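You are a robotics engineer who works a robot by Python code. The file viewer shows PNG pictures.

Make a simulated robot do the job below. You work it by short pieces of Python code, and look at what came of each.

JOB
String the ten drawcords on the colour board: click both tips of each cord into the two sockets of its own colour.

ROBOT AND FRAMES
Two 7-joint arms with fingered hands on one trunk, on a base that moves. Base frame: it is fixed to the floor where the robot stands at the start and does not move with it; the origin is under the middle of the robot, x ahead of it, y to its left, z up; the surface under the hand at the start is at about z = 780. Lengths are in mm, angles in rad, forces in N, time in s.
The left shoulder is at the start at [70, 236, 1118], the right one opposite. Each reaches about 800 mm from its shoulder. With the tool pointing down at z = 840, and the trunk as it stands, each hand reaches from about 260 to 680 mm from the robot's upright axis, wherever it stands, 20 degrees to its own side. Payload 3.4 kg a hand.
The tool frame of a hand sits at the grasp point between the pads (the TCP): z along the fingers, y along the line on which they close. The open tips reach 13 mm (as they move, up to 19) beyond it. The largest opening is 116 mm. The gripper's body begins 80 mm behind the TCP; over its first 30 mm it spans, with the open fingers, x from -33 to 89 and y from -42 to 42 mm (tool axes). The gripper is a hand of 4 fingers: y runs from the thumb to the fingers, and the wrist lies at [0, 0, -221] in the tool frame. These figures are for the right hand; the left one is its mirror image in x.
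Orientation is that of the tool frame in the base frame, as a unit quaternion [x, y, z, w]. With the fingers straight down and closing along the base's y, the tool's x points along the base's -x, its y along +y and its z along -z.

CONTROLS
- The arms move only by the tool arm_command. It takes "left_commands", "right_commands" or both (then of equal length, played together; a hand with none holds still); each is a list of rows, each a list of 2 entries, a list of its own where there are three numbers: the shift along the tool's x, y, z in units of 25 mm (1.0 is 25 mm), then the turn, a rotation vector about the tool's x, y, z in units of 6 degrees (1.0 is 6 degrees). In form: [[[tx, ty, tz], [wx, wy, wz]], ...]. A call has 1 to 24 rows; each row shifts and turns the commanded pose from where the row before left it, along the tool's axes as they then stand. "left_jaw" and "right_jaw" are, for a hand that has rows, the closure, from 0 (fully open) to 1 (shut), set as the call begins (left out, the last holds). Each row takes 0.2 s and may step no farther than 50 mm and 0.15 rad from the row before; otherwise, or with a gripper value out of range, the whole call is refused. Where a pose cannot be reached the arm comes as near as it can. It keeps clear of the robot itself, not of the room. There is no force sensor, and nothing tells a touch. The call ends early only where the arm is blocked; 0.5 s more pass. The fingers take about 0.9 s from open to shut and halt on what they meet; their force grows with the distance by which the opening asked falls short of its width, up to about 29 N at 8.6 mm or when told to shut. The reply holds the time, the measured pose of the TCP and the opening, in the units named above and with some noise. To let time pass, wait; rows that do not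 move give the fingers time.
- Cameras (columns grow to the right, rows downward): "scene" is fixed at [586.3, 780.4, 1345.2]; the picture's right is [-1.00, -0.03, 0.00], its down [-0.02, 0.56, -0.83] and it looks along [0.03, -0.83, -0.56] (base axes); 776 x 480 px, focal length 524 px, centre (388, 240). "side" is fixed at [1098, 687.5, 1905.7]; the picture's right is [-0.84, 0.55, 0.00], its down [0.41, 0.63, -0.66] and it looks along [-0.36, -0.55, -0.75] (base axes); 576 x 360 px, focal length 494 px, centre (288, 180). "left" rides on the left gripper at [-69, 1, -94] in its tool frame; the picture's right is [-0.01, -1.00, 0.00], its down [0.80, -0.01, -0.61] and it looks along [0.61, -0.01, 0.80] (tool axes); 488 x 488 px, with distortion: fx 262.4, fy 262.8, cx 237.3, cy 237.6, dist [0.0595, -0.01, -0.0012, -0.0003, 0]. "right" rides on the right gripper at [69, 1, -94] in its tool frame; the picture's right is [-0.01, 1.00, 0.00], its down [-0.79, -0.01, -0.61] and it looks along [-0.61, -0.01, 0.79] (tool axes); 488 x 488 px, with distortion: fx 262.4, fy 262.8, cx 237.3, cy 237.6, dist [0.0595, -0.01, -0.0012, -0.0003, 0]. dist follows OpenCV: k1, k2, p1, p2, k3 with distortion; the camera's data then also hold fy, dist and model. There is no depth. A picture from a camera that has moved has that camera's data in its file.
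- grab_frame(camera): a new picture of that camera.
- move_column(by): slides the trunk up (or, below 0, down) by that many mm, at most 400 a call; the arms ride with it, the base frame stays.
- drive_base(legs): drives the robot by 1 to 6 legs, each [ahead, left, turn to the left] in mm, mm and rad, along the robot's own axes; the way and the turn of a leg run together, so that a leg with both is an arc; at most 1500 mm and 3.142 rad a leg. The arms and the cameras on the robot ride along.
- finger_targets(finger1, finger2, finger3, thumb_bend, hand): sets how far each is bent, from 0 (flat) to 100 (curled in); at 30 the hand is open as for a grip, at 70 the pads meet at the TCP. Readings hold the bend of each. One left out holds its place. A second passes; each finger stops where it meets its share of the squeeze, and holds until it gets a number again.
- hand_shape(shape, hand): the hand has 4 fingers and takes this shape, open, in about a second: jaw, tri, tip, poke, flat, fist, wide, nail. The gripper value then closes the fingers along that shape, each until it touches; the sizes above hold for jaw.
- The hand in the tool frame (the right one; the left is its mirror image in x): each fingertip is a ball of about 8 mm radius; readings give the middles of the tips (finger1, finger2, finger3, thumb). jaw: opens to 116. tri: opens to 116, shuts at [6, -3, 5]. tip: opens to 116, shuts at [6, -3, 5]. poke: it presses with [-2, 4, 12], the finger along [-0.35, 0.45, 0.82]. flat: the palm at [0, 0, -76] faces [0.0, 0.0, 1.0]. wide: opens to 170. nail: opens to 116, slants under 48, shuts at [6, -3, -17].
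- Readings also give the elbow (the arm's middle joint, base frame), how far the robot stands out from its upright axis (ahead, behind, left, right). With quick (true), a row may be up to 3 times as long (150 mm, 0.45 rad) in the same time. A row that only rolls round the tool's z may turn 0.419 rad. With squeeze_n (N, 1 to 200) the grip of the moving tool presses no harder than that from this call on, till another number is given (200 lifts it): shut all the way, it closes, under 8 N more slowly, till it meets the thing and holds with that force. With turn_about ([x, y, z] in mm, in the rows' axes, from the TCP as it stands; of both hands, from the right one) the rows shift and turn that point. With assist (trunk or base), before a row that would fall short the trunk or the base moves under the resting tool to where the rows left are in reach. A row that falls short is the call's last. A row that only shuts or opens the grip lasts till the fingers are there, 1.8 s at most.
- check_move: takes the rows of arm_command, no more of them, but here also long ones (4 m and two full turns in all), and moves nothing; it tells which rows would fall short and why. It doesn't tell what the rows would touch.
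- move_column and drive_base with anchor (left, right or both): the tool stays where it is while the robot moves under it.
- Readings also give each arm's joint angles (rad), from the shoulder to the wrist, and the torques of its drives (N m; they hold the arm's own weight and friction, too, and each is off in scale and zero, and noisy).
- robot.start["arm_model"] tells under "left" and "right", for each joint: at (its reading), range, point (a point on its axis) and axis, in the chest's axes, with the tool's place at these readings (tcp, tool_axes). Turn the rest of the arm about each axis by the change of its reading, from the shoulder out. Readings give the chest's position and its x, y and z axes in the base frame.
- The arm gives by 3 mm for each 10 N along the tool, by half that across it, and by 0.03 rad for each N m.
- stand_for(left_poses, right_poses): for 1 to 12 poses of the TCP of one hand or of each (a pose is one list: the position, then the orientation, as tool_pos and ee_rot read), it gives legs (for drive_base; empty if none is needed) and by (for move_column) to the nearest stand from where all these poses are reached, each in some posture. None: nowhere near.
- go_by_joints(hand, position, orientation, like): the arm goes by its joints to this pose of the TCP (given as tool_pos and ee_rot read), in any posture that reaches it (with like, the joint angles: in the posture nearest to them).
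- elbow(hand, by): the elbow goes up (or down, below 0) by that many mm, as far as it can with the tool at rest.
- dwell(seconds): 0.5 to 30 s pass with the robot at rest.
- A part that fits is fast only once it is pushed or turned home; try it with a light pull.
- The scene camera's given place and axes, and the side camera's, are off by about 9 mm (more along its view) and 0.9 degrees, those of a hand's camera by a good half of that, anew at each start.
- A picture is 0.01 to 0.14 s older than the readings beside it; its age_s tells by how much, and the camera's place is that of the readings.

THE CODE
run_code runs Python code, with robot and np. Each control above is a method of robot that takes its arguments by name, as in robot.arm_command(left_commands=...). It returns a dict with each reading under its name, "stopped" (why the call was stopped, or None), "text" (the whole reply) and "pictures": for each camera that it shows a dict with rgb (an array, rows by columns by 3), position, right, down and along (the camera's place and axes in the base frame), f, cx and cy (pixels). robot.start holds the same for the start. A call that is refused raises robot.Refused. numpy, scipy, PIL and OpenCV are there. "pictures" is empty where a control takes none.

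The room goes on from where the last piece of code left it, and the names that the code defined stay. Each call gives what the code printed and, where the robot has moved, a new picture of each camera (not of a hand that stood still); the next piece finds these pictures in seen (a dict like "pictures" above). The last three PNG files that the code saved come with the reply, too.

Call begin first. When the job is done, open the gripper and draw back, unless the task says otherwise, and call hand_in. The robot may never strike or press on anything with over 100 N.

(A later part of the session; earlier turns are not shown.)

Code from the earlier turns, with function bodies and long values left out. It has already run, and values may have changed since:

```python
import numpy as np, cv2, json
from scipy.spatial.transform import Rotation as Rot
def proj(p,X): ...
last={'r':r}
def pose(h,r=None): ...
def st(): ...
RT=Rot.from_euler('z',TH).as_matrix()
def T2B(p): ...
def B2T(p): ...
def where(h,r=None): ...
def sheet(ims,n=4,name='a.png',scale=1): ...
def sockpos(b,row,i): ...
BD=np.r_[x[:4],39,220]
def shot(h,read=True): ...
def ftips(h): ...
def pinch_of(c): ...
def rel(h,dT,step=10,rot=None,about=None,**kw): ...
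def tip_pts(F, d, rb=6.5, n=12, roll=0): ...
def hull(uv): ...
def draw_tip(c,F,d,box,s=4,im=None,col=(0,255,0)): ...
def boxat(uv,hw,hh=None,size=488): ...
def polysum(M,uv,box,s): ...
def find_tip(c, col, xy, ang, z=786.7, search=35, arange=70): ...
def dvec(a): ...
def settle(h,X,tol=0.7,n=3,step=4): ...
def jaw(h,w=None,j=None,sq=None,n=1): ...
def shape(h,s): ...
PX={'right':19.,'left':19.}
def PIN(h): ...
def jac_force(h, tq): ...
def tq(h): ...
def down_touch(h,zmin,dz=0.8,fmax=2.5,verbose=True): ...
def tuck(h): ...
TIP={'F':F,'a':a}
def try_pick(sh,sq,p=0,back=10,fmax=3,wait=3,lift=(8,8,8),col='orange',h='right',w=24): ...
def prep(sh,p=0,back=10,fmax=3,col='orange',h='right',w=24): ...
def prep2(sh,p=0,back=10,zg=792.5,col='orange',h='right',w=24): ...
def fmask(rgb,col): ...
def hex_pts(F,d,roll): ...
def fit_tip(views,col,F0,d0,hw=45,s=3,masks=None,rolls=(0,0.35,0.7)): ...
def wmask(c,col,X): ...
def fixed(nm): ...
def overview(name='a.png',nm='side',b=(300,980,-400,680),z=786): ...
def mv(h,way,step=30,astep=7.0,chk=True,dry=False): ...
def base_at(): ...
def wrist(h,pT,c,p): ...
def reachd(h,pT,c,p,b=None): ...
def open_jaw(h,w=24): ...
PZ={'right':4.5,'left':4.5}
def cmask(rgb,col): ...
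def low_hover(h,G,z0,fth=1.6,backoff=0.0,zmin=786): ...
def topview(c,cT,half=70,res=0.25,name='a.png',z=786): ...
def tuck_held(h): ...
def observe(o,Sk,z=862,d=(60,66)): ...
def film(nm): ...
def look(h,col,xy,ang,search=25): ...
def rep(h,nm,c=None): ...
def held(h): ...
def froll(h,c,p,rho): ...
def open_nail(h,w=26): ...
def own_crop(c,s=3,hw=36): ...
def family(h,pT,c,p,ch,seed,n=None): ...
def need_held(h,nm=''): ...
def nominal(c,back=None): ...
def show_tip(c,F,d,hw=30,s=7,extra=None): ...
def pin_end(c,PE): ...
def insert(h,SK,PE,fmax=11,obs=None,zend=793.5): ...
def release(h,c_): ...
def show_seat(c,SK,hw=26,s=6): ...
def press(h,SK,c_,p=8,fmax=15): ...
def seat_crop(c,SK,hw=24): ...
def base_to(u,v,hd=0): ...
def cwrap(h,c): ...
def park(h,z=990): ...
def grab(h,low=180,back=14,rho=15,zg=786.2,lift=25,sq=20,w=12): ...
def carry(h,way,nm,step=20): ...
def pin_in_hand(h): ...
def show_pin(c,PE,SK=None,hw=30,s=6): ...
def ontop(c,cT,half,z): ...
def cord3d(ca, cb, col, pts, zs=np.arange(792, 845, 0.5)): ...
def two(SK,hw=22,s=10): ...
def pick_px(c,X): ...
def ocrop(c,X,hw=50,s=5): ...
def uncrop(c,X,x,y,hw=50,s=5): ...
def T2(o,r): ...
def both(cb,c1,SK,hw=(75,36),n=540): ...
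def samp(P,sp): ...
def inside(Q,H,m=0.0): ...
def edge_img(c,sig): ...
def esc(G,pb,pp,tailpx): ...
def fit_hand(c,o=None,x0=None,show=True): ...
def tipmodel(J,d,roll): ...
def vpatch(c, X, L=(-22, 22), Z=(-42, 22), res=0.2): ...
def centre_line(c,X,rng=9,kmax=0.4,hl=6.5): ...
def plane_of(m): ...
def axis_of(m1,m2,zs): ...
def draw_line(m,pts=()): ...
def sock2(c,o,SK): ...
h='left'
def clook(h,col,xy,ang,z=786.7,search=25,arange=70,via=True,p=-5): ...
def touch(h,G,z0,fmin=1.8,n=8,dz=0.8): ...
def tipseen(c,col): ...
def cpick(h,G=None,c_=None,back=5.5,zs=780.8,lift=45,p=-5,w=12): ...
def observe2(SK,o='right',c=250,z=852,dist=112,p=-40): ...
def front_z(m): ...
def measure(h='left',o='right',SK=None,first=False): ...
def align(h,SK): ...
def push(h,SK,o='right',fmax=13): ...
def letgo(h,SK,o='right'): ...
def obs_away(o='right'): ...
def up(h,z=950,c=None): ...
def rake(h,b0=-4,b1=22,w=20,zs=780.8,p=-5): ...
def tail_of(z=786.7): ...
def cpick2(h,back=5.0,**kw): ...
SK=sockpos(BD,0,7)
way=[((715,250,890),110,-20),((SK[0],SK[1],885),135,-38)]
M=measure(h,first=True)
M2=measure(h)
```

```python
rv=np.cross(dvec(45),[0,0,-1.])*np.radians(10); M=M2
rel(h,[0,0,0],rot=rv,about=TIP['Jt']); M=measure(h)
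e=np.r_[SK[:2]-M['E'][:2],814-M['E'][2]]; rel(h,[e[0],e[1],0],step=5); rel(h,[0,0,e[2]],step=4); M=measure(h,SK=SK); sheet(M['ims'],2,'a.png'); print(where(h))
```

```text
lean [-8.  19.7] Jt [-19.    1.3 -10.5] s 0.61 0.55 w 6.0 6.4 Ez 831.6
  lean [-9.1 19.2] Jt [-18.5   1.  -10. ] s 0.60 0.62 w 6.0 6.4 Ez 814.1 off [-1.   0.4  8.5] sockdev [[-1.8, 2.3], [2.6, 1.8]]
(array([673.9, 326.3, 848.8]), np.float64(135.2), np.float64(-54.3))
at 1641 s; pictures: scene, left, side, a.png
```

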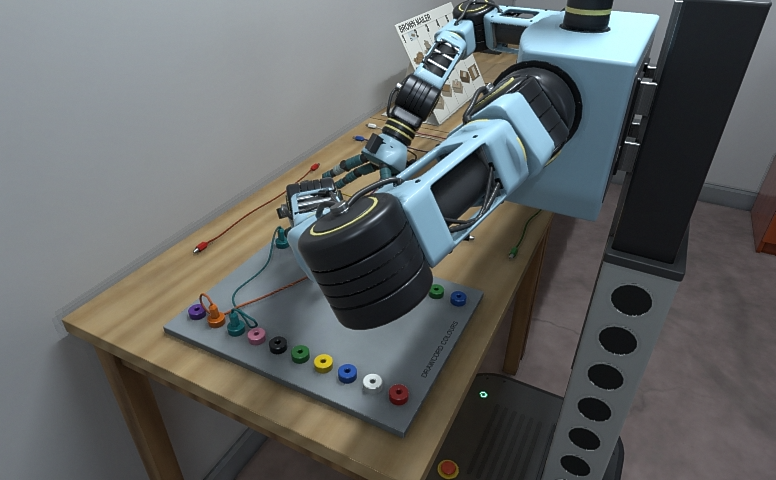

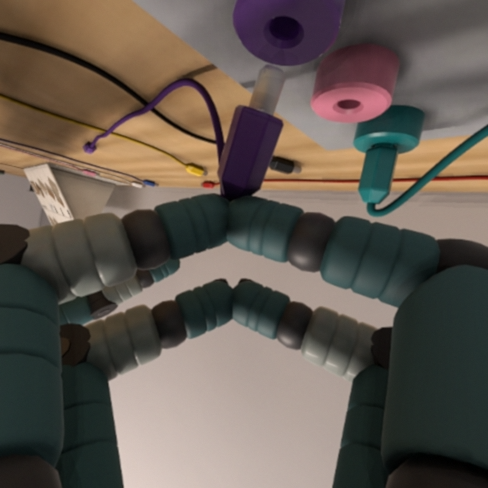

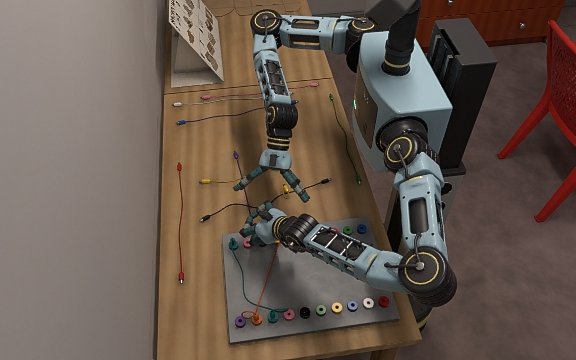

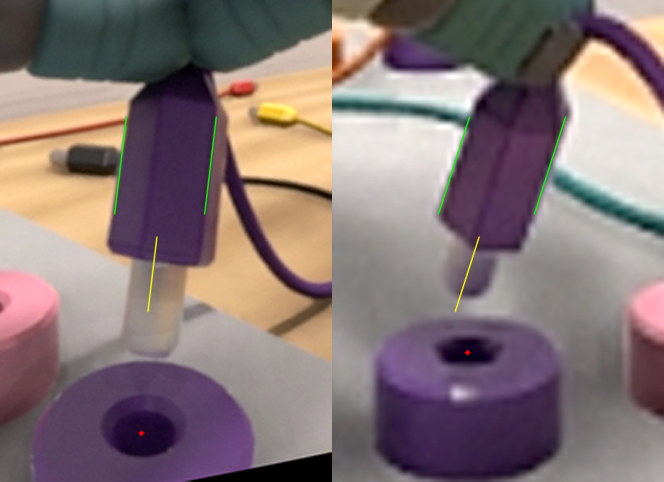

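```python
rel(h,1.1*dvec(45)); c=shot(h); TIP['t0']=tq(h); ims=[]; log=[]
def snap2():
    c=shot(h); f=jac_force(h,tq(h)-TIP['t0']); log.append((pinch_of(c).round(1).tolist(),f.round(1).tolist()))
    ims.append(np.vstack([ocrop(c,SK+[0,0,14],80,1.5),ocrop(shot('right',read=False),SK+[0,0,14],30,4)])); return f
rel(h,[0,0,-7],step=2); f=snap2()
for k in range(3):
    rel(h,[0,0,-1.5]); f=snap2()
    if f[2]>1.2: break
D=(M['E']-M['J']); D[2]=0
if f[2]<4:
  for k in range(2):
    rel(h,D/4+[0,0,-0.1],step=1.5); f=snap2()
for l in log: print(l)
sheet(ims,len(ims),'a.png')
```

```text
([673.3, 327.6, 841.2], [-0.1, -0.1, -0.2])
([673.0, 328.1, 840.1], [-0.0, -0.0, -0.2])
([674.1, 327.7, 837.3], [0.6, -0.3, 1.1])
([673.8, 327.8, 836.3], [-0.9, 0.2, 3.7])
([671.2, 329.8, 837.8], [1.1, -1.4, 3.2])
([669.3, 333.2, 836.7], [0.9, -1.4, 3.7])
at 1650 s; pictures: scene, left, side, a.png
```

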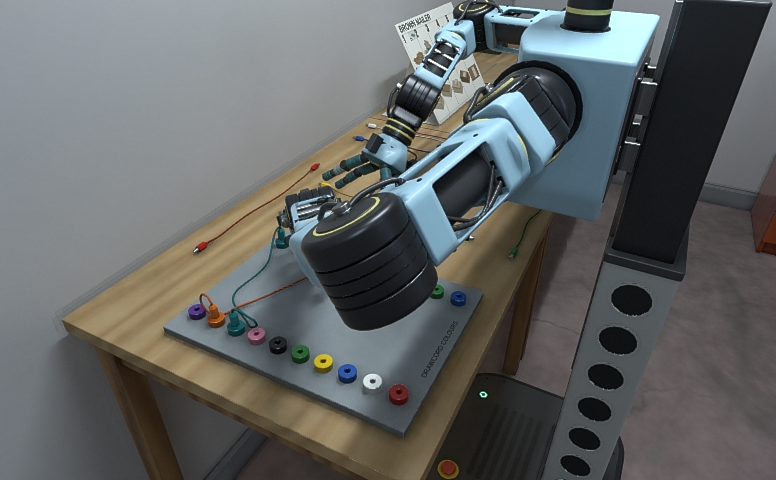

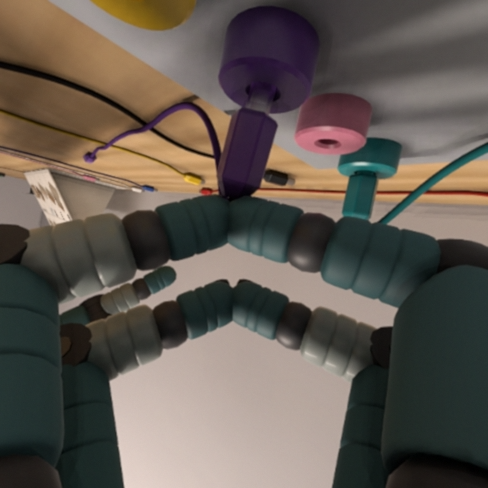

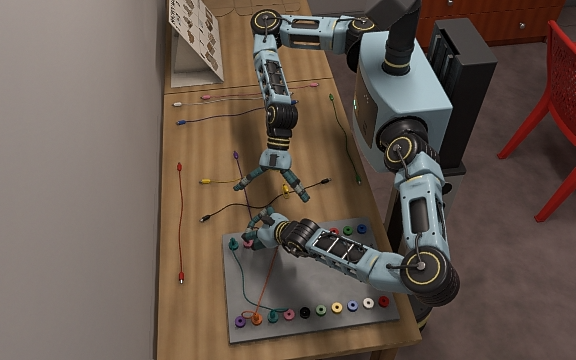

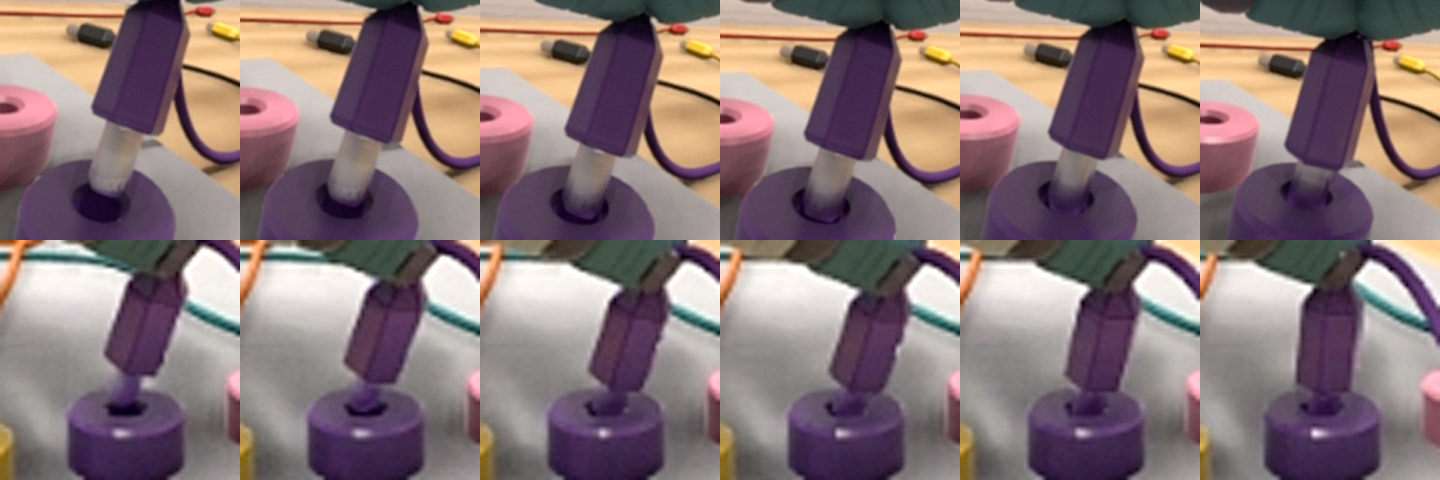

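```python
rel(h,D/4,step=1.5); c=shot(h); t,R=c['tool']; TIP['Mid']=R.T@(T2B([SK[0],SK[1],821.5])-t)
M=measure(h,SK=SK); print(jac_force(h,tq(h)-TIP['t0']).round(1)); sheet(M['ims'],2,'a.png')
def push2(h,SK,o='right',fmax=13,zstop=832.5):
    log=[]; ok=False
    for k in range(14):
        rel(h,[0,0,-1.5]); c=shot(h); f=jac_force(h,tq(h)-TIP['t0']); x=pinch_of(c); log.append((round(float(x[2]),1),round(float(f[2]),1)))
        if f[2]>fmax: ok=x[2]<zstop; break
        if x[2]<822: break
    print('  push',log,'lat',f[:2].round(1)); TIP['f']=f[2]
    TIP['pim']=[ocrop(c,SK+[0,0,14],75,2),ocrop(shot(o,read=False),SK+[0,0,14],30,5)]
    if not ok: rel(h,[0,0,max(f[2]-1,0)/2.3],step=3); sheet(TIP['pim'],2,'b.png'); raise RuntimeError('push not as expected')
push2(h,SK); print(letgo(h,SK))
```

```text
lean [-0.8  6.9] Jt [-20.    2.1  -9.6] s 0.61 0.57 w 6.6 6.0 Ez 801.9 off [-0.5  0.3 -3.6] sockdev [[-1.3, 2.0], [1.6, 0.4]]
[ 0.3 -0.4  2.8]
  push [(835.7, 6.2), (835.6, 6.9), (833.3, 4.8), (832.1, 6.8), (831.9, 9.1), (831.5, 9.6), (830.9, 14.8)] lat [-0.5  1.8]
  pull [(796.6, -0.3), (796.8, -0.6), (798.7, -5.3)]
True
at 1670 s; pictures: scene, left, side, a.png, b.png
```

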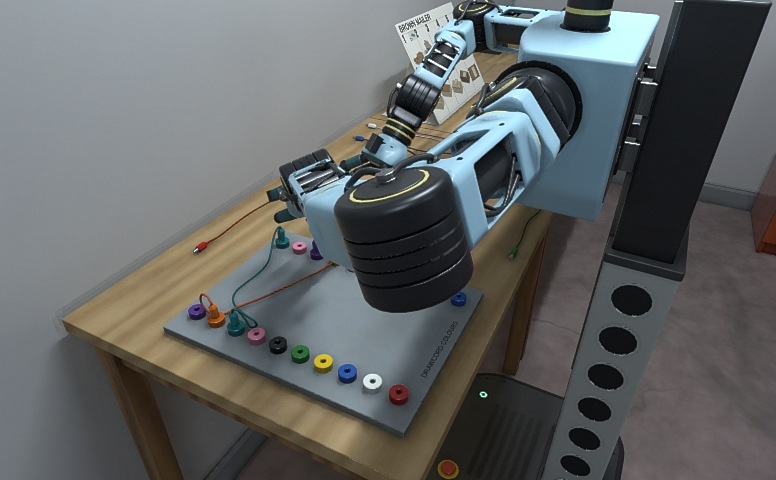

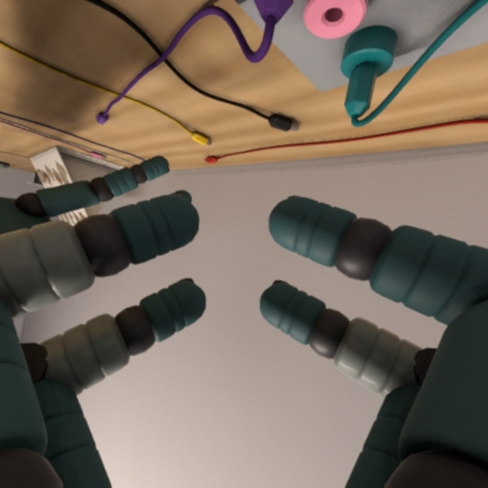

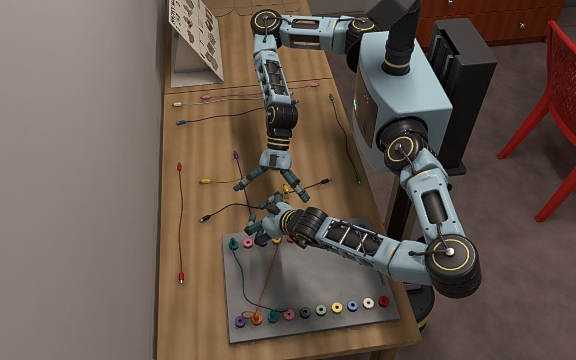

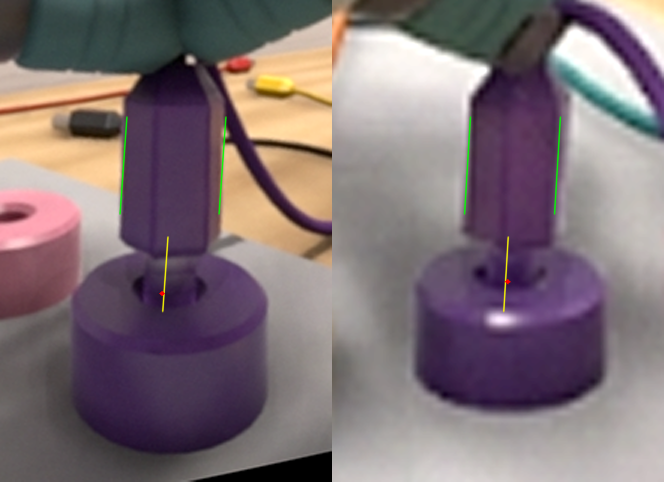

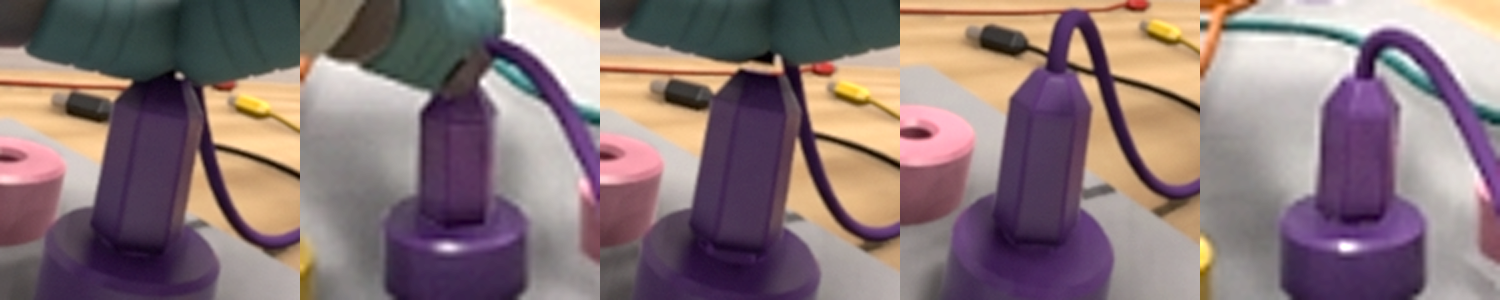

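```python
def letgo(h,SK,o='right'):
    rel(h,[0,0,TIP['f']/2.3-0.5],step=3); log=[]
    for k in range(10):
        c=shot(h); f=jac_force(h,tq(h)-TIP['t0']); log.append((round(float(pinch_of(c)[2]),1),round(float(f[2]),1)))
        if f[2]<-2.0: break
        rel(h,[0,0,0.9])
    print('  pull',log); i0=ocrop(c,SK+[0,0,14],75,2); c_=where(h)[1]
    rel(h,[0,0,min(f[2],0)/2.3]); jaw(h,20,sq=200); st(); rel(h,dvec(c_)*8+[0,0,16],step=5); c=shot(h)
    sheet(TIP['pim']+[i0,ocrop(c,SK+[0,0,14],75,2),ocrop(shot(o,read=False),SK+[0,0,14],30,5)],5,'b.png')
    rel(h,dvec(c_)*10+[0,0,50],step=12); return f[2]<-2.0
_cl=centre_line
def centre_line(c,X,rng=9,kmax=0.7,hl=6.0): return _cl(c,X,rng,kmax,hl)
def roll_of(h):
    R=pose(h)[1]; y=RT.T@R[:,1]; c=where(h)[1]; return np.degrees(np.arcsin(y[2]))*np.sign(y@dvec(c-90))
def straighten(h,M,pmin=-54,rmax=10):
    x,c,p=where(h); d=M['d']; lp=np.degrees(np.arctan2(d@dvec(c),-d[2])); ll=np.degrees(np.arctan2(d@dvec(c-90),-d[2])); r0=roll_of(h)
    dp=np.clip(p-lp,pmin,-20)-p; dr=np.clip(r0-ll,-rmax,rmax)-r0
    return np.cross(dvec(c),[0,0,-1.])*np.radians(-dp)+np.cross(dvec(c-90),[0,0,-1.])*np.radians(-dr)
def align(h,SK):
    M=measure(h,first=True); ims=M['ims']
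    for k in range(2):
        rv=straighten(h,M); rv=rv*(np.linalg.norm(rv)>0.035); E=M['J']+Rot.from_rotvec(rv).apply(M['E']-M['J']); e=np.r_[SK[:2]-E[:2],(828 if k==0 else 813.5)-E[2]]
        if np.abs(e).max()>60: sheet(ims,2,'a.png'); raise RuntimeError('odd measure')
        rel(h,e,step=6,rot=rv,about=TIP['Jt'])
        M=measure(h,SK=SK if k else None,first=(k==0))
    for k in range(3):
        e=M['S'][:2]-M['E'][:2]
        if np.abs(e).max()<0.9 or np.abs(e).max()>9: break
        rel(h,[e[0],e[1],0],step=3); M=measure(h,SK=SK)
    sheet(ims+M['ims'],4,'a.png'); print('  pose',where(h),'roll %.1f'%roll_of(h)); TIP['M']=M
    if np.abs(M['S'][:2]-M['E'][:2]).max()>1.6 or min(M['s'])<0.42 or M['d'][2]>-0.88: raise RuntimeError('not aligned')
    return M
def seat(h,SK,M=None):
    M=M or TIP['M']; c=shot(h); TIP['t0']=tq(h); Et=TIP['Et']; log=[]
    rel(h,[0,0,min(0,808.5-pin_end(c,Et)[2])],step=2); D=M['E']-M['J']; D[2]=0; big=np.linalg.norm(D)>3
    for k in range(8):
        rel(h,[0,0,-1.4]); c=shot(h); f=jac_force(h,tq(h)-TIP['t0']); z=pin_end(c,Et)[2]; log.append((round(float(z),1),round(float(f[2]),1)))
        if f[2]>1.6 or z<801.5: break
    print('  enter',log)
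    if z>805.3: sheet([ocrop(c,SK+[0,0,14],75,3),ocrop(shot('right',read=False),SK+[0,0,14],30,7.5)],2,'b.png'); raise RuntimeError('early contact')
    if big: rel(h,D*0.85,step=1.5)
    push2(h,SK); return letgo(h,SK)
obs_away(); up(h,960,170); mv(h,[((600,480,990),170,-5)]); overview('a.png')
```

```text
at 1682 s; pictures: scene, right, left, side, a.png
```

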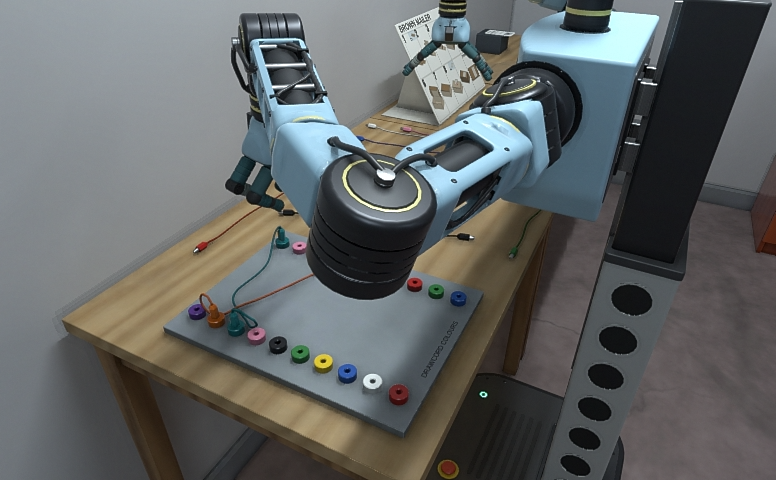

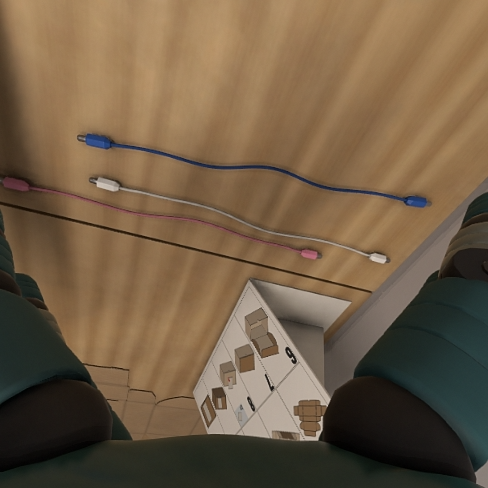

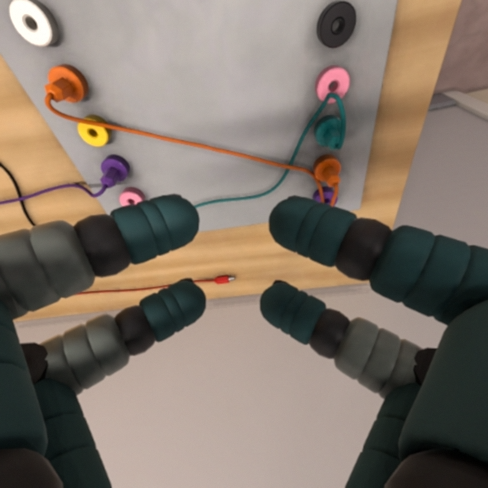

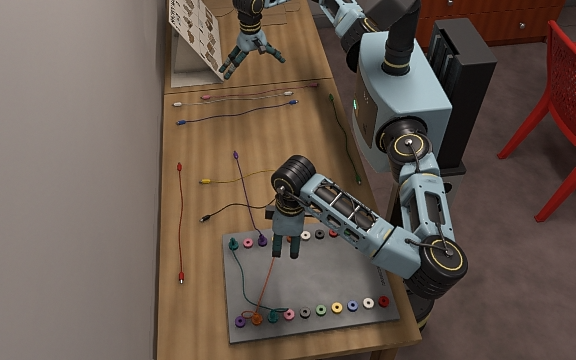

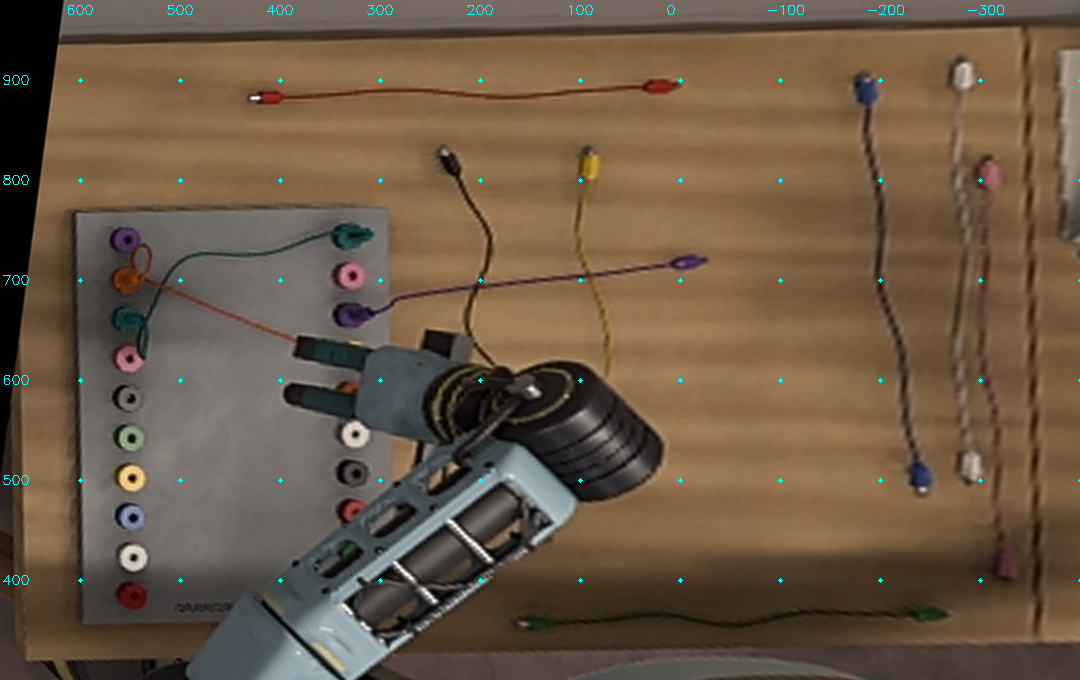

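```python
base_to(258,95,0); print(base_at()); clook(h,'purple',(718,-6),278)
```

```text
(array([256.069,  96.154]), 0.0020000000000000018)
found [718.8 -14.2 786.7] 279 0.83
at 1690 s; pictures: scene, right, left, side, t.png, a.png
```

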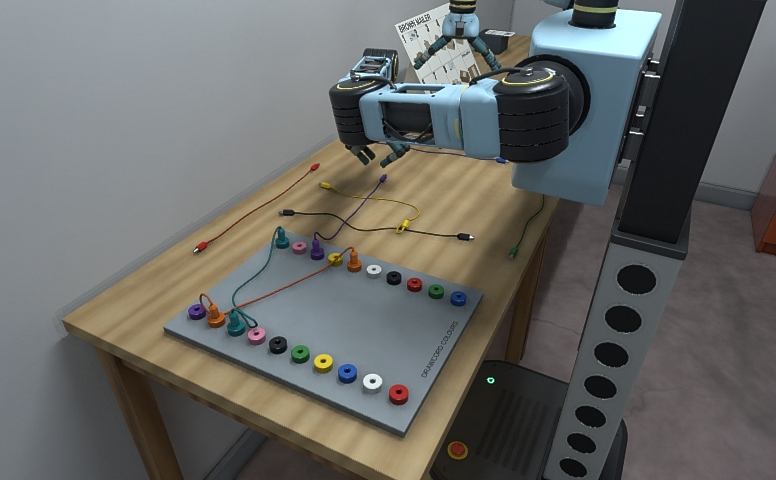

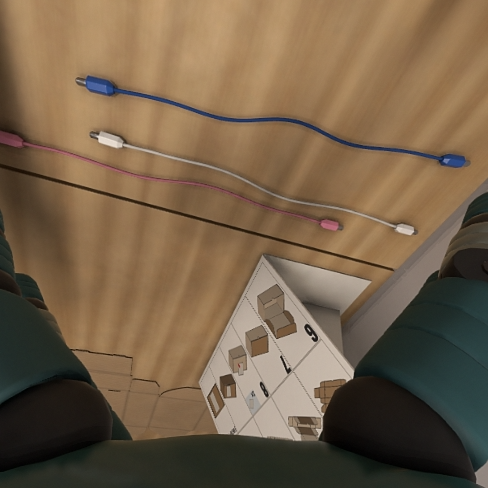

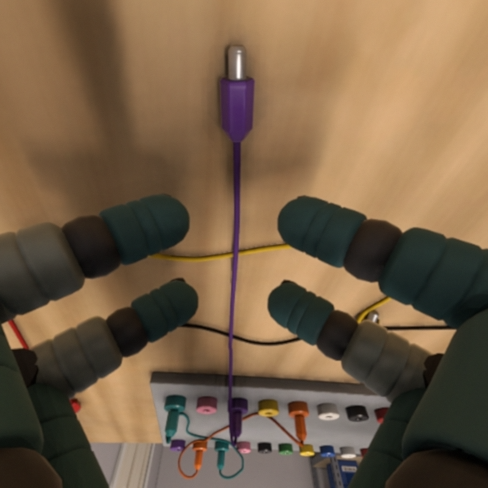

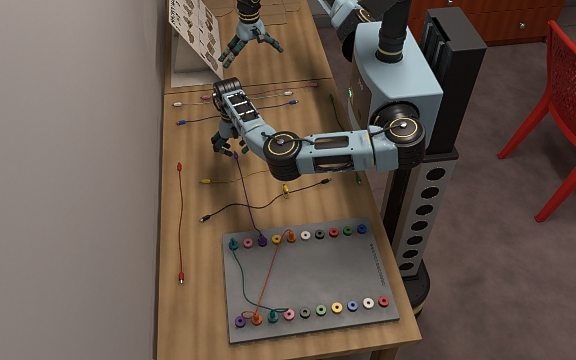

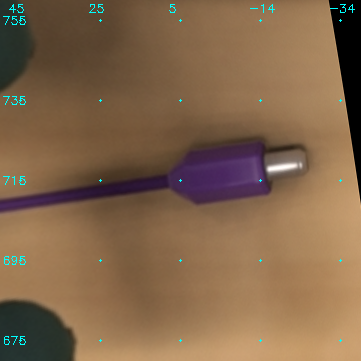

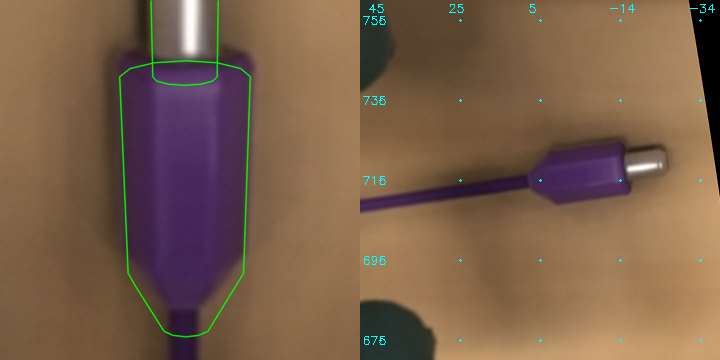

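```python
def guard(way,A,L=345):
    for w in way:
        d=np.linalg.norm(np.array(w[0])-[A[0],A[1],831])
        if d>L: raise RuntimeError('cord too short for %s: %d'%(w[0],d))
def inhand(h,nm=''):
    c=shot(h); s=tipseen(c,TIP['col']); print('  in hand',nm,round(s,2),c['tips'][[0,3],1])
    if s<0.25: raise RuntimeError('tip not seen '+nm)
def shift_base(h,u,v,A=None):
    b,_=base_at(); x=where(h)[0]; X=x+[u-b[0],v-b[1],0]
    if A is not None: guard([(x,),(X,)],A,330)
    base_to(u,v,0)
A=sockpos(BD,0,7); SK=sockpos(BD,1,9)
cpick2(h,back=6.3,lift=35)
way=[((700,60,880),270,-5),((680,160,950),235,-5)]; guard(way,A); mv(h,way,step=15); inhand(h)
shift_base(h,256,205,A); inhand(h)
way=[((680,350,1000),190,-5),((SK[0],585,990),145,-20),((SK[0],SK[1],885),135,-45)]; guard(way,A)
mv(h,way,step=20); inhand(h); observe2(SK); M=align(h,SK)
```

```text
tail at 22.5 cord w 2.0 lat 0.3
   at [715.3  13.4 783.1] [[-19.1, 14.2, -17.9], [-18.8, -13.3, -16.7]] [-0.  -0.1  0.3]
   shut [715.2  13.4 783. ] [[-18.5, 7.0, -16.5], [-18.7, -4.0, -16.6]] [-0.   0.2  0.3]
   up [715.   14.6 817. ] [[-18.5, 7.0, -16.5], [-18.7, -4.0, -16.6]] [-0.   0.1 -0.2]
  seen 0.11
Traceback (most recent call last):
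  File "code151", line 13, in <module>
    cpick2(h,back=6.3,lift=35)
    ~~~~~~^^^^^^^^^^^^^^^^^^^^
  File "code144", line 10, in cpick2
    if tipseen(cc,TIP['col'])<0.3: raise RuntimeError('tip not seen in hand')
                                   ^^^^^^^^^^^^^^^^^^^^^^^^^^^^^^^^^^^^^^^^^^
RuntimeError: tip not seen in hand
at 1704 s; pictures: scene, left, side, p.png
```

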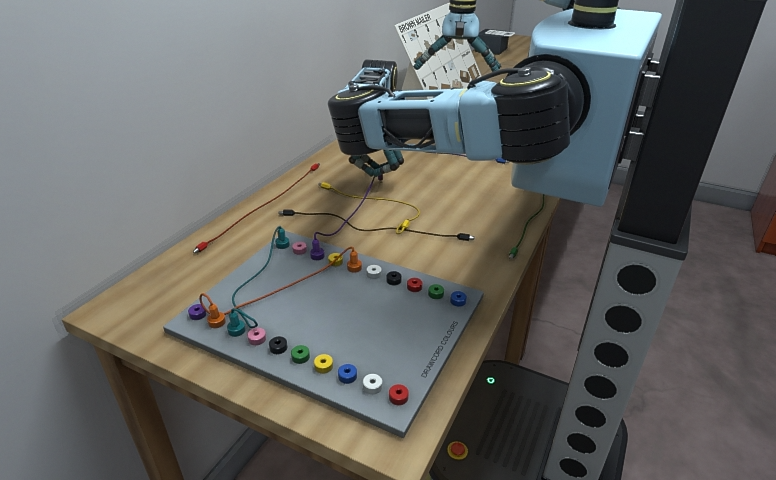

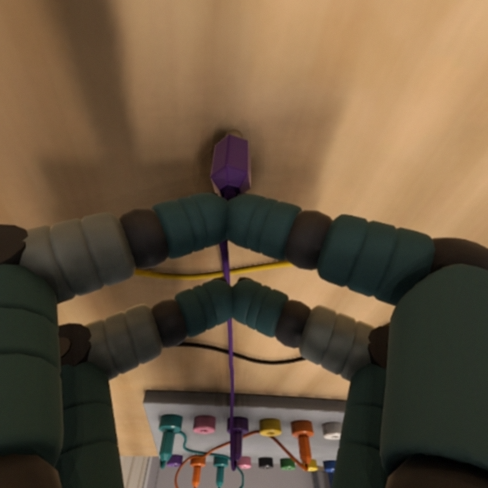

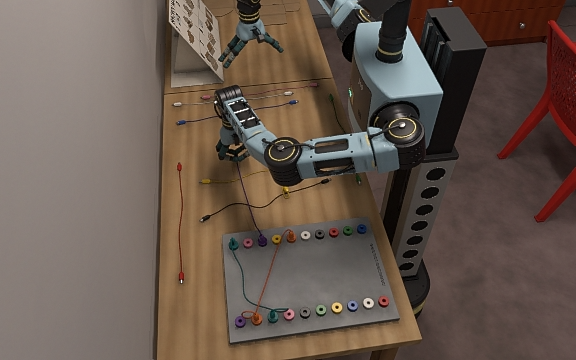

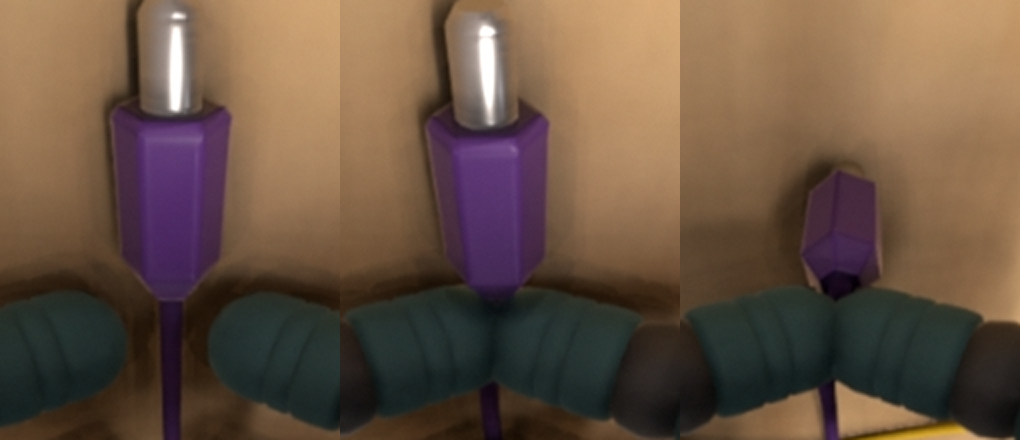

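```python
def tipseen(c,col):
    m=cmask(c['rgb'],col); return float(m[150:192,218:246].mean())
mv(h,[((712,25,840),278,-5)],step=6); inhand(h)
way=[((700,60,880),270,-5),((680,160,950),235,-5)]; guard(way,A); mv(h,way,step=15); inhand(h)
shift_base(h,256,205,A); inhand(h)
way=[((680,350,1000),190,-5),((SK[0],585,990),145,-20),((SK[0],SK[1],890),135,-35)]; guard(way,A)
mv(h,way,step=20); inhand(h); observe2(SK); M=align(h,SK)
```

```text
in hand  0.52 [ 7. -4.]
  in hand  0.7 [ 7.7 -4. ]
  in hand  0.67 [ 7.7 -4. ]
  in hand  0.93 [ 6.6 -4. ]
  lean [-1.8 -4.6] Jt [-21.5   1.6  -5.7] s 0.62 0.64 w 6.2 6.4 Ez 849.4
  lean [-0.9 -2.3] Jt [-21.5   1.4  -5.5] s 0.64 0.64 w 6.4 6.6 Ez 827.8
  lean [2.3 5.9] Jt [-20.9   2.9  -5.4] s 0.64 0.62 w 6.4 6.6 Ez 813.2 off [0.3 4.7 7.7] sockdev [[-1.4, 1.4], [1.1, -1.1]]
  lean [1.8 4.7] Jt [-20.9   2.6  -5.3] s 0.66 0.61 w 6.4 6.6 Ez 813.0 off [0.  0.1 7.4] sockdev [[-2.4, 0.8], [1.1, -1.4]]
  pose (array([740. , 556.9, 852.8]), np.float64(134.9), np.float64(-32.1)) roll 6.8
at 1734 s; pictures: scene, right, left, side, a.png
```

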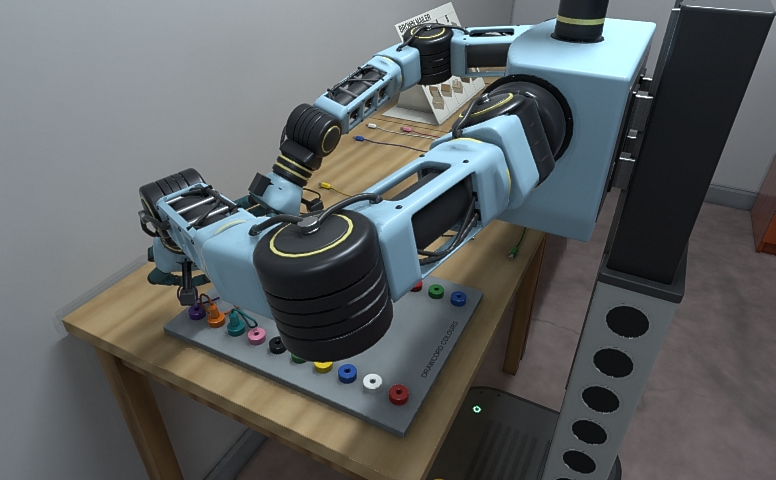

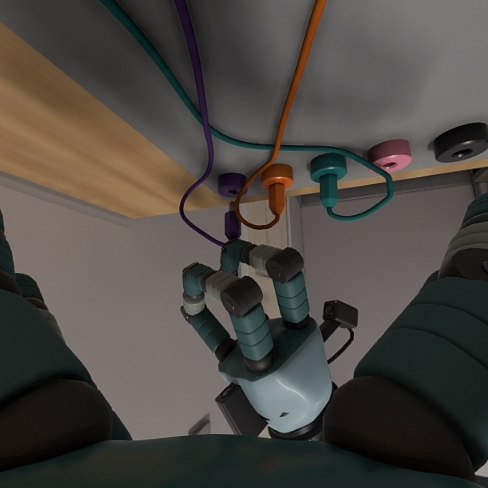

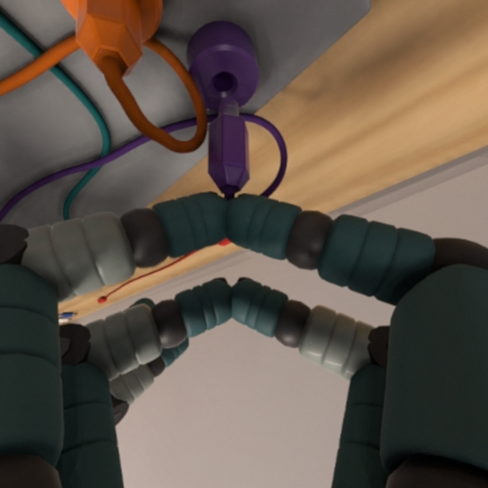

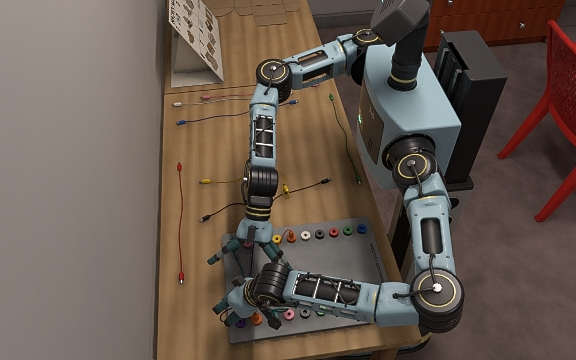

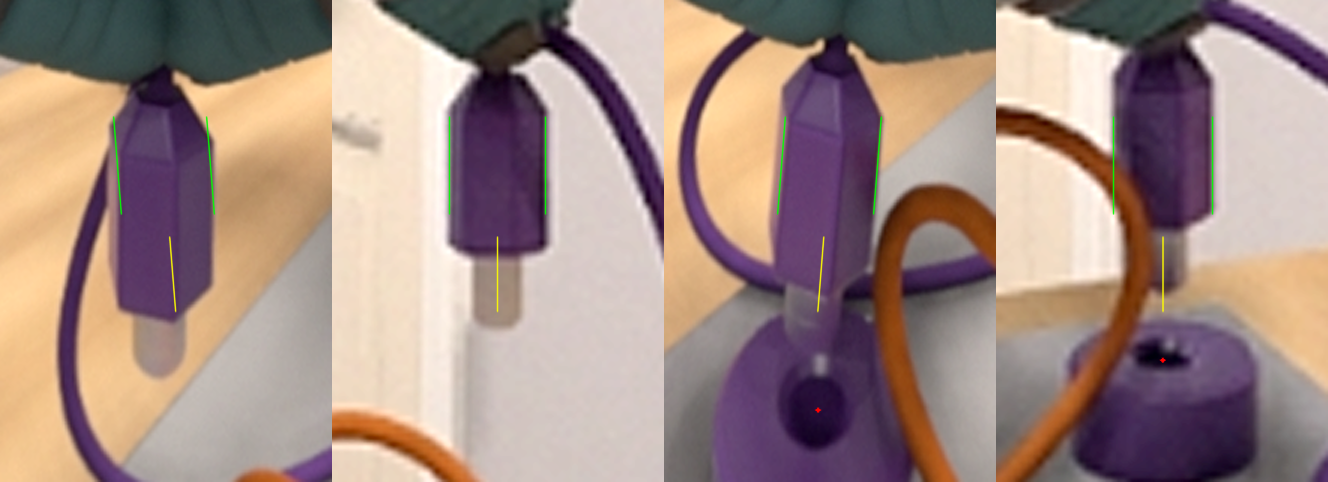

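```python
def fine(h,SK,M=None):
    M=M or measure(h,SK=SK)
    for k in range(3):
        e=M['S'][:2]-M['E'][:2]
        if np.abs(e).max()<0.9 or np.abs(e).max()>9: break
        rel(h,[e[0],e[1],0],step=3); M=measure(h,SK=SK)
    TIP['M']=M; print('  pose',where(h),'roll %.1f'%roll_of(h))
    if np.abs(M['S'][:2]-M['E'][:2]).max()>1.6 or min(M['s'])<0.42 or M['d'][2]>-0.88: sheet(M['ims'],2,'a.png'); raise RuntimeError('not aligned')
    return M
c_=where(h)[1]; rv=np.cross(dvec(c_),[0,0,-1.])*np.radians(-8)+np.cross(dvec(c_-90),[0,0,-1.])*np.radians(5)
rel(h,[0,0,1],rot=rv,about=TIP['Jt']); M=fine(h,SK); sheet(M['ims'],2,'a.png')
print(seat(h,SK))
```

```text
lean [-1.9  5.7] Jt [-20.2   3.   -5.2] s 0.62 0.60 w 6.2 6.6 Ez 814.9 off [-1.9 -0.2  9.3] sockdev [[-1.3, 1.3], [1.1, -1.4]]
  lean [0.3 2.3] Jt [-21.6   2.7  -5.8] s 0.64 0.63 w 6.4 6.6 Ez 815.6 off [ 0.5 -0.7 10.1] sockdev [[-1.5, 0.4], [1.0, -1.6]]
  pose (array([743.4, 557.3, 855. ]), np.float64(134.0), np.float64(-23.8)) roll 1.8
  enter [(806.6, -0.5), (805.8, -0.4), (804.3, 0.3), (802.6, 1.7)]
  push [(839.6, 2.3), (838.7, 2.1), (838.9, 3.5), (837.0, 6.0), (836.2, 7.0), (835.0, 8.1), (833.1, 6.4), (831.7, 7.2), (831.9, 10.4), (830.7, 12.6), (830.4, 16.0)] lat [-1.5  0.4]
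  pull [(831.5, 3.4), (832.5, 1.1), (832.8, -0.1), (833.3, -1.6), (834.2, -3.1)]
True
at 1768 s; pictures: scene, left, side, a.png, b.png
```

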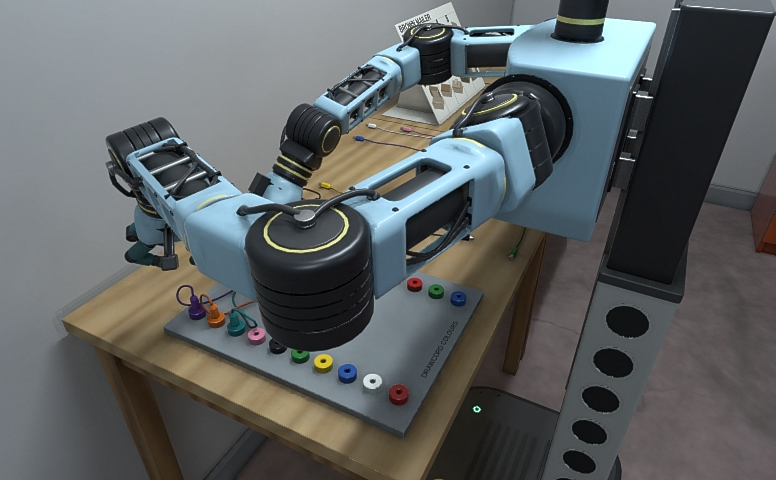

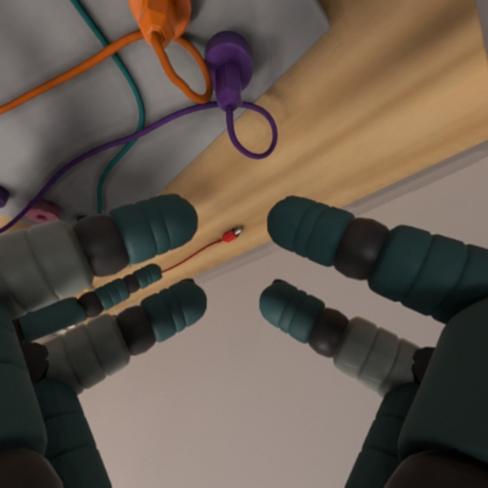

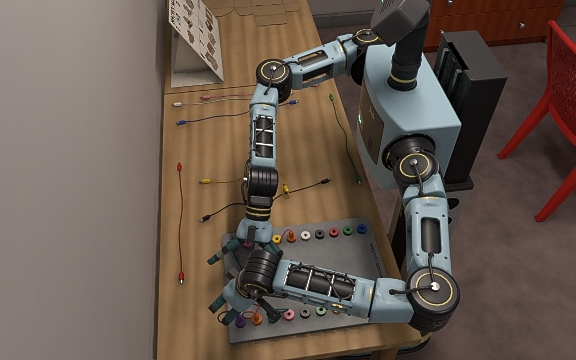

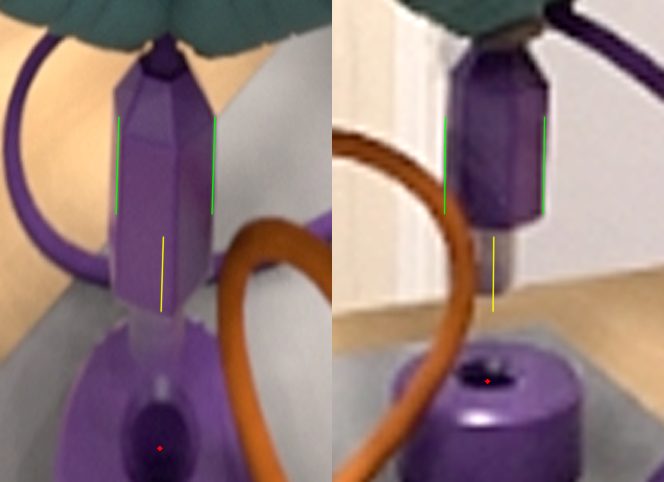

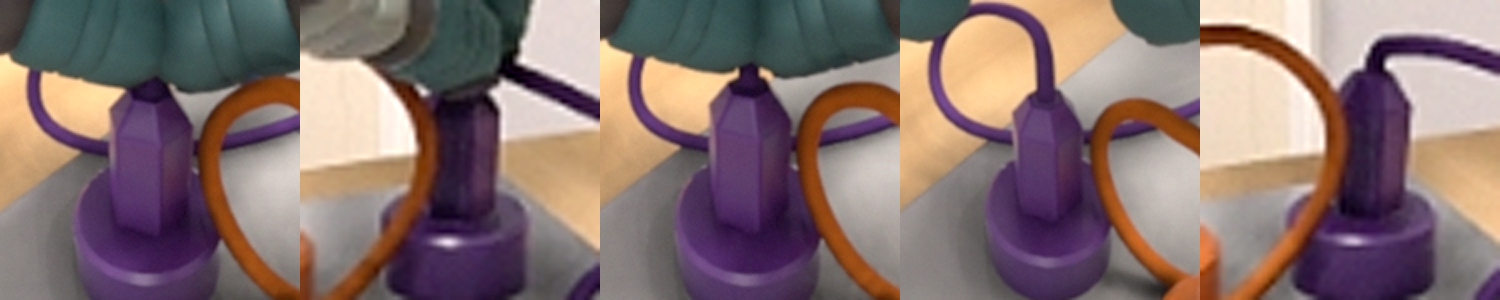

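```python
obs_away(); up(h,950,160); SK=sockpos(BD,0,6)
mv(h,[((SK[0]+30,SK[1]+20,950),170,-5),((SK[0]+50,SK[1],885),180,-5)]); c=shot(h); topview(c,SK+[0,10,0],half=50,z=805.5,res=0.25,name='b.png'); print(B2T(c['position'])); cA=c
base_to(235,150,0)
clook(h,'yellow',(578,157),280)
```

```text
[625.634 341.681 951.838]
found [579.5 145.3 786.7] 281 0.99
at 1787 s; pictures: scene, right, left, side, b.png, t.png, a.png
```

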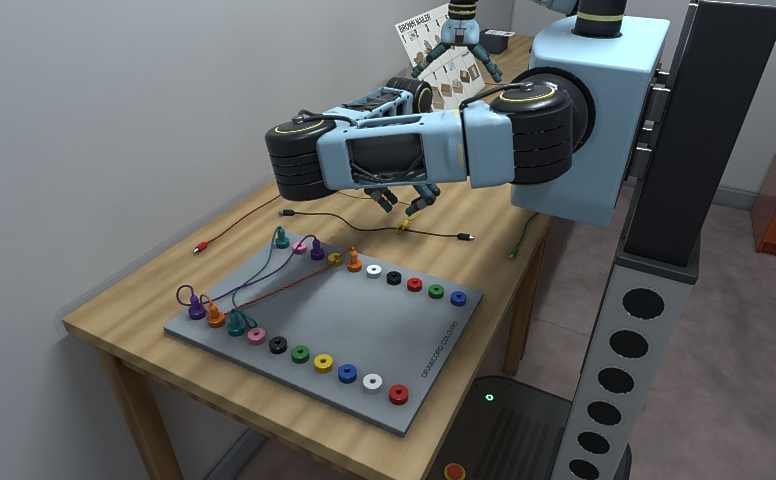

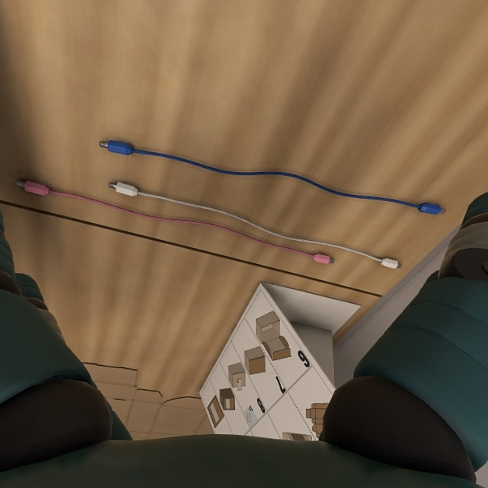

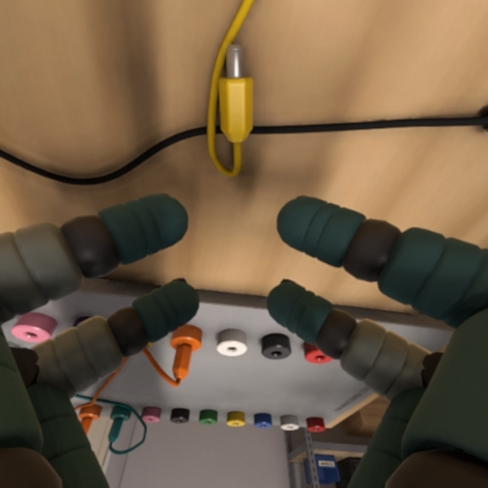

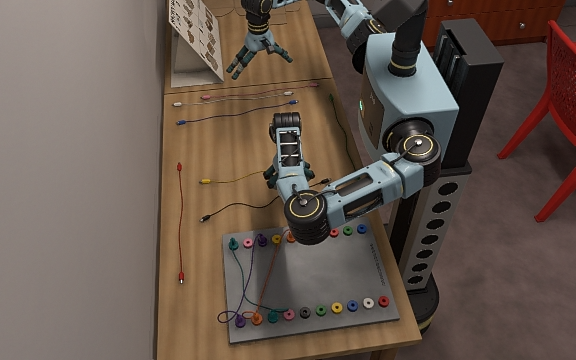

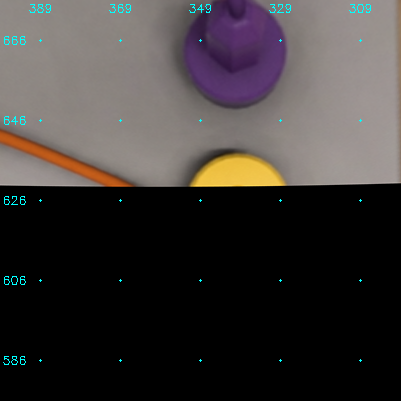

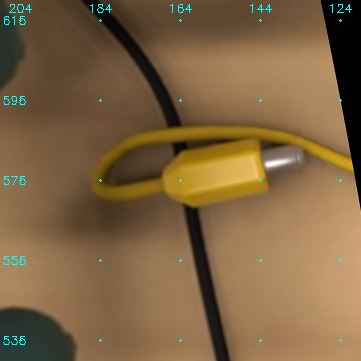

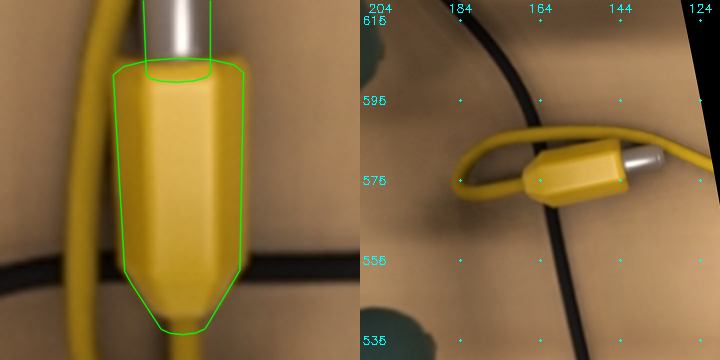

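```python
jaw(h,j=1,sq=15); PX[h]=19.; PZ[h]=-9.
mv(h,[((555,116,830),281,-30),((555,116,792),281,-30)],step=12); c=settle(h,[555,116,782.8],tol=0.6); TIP['t0']=tq(h); rep(h,'at',c)
mv(h,[((590,114,782.8),281,-30),((620,128,782.8),281,-30),((642,155,782.8),281,-30),((648,185,782.8),281,-30)],step=5); rep(h,'end')
rel(h,[-3,-3,45],step=10); open_nail(h,26)
clook(h,'yellow',(578,157),281)
```

```text
at [554.4 116.  783.4] [[-18.9, 6.8, -18.2], [-19.0, -2.8, -17.6]] [0. 0. 0.]
   end [647.5 184.7 782.3] [[-18.9, 6.8, -18.2], [-19.0, -2.8, -17.6]] [-1.2 -0.2 -2. ]
found [580.3 144.5 786.7] 281 0.99
at 1807 s; pictures: scene, side, t.png, a.png
```

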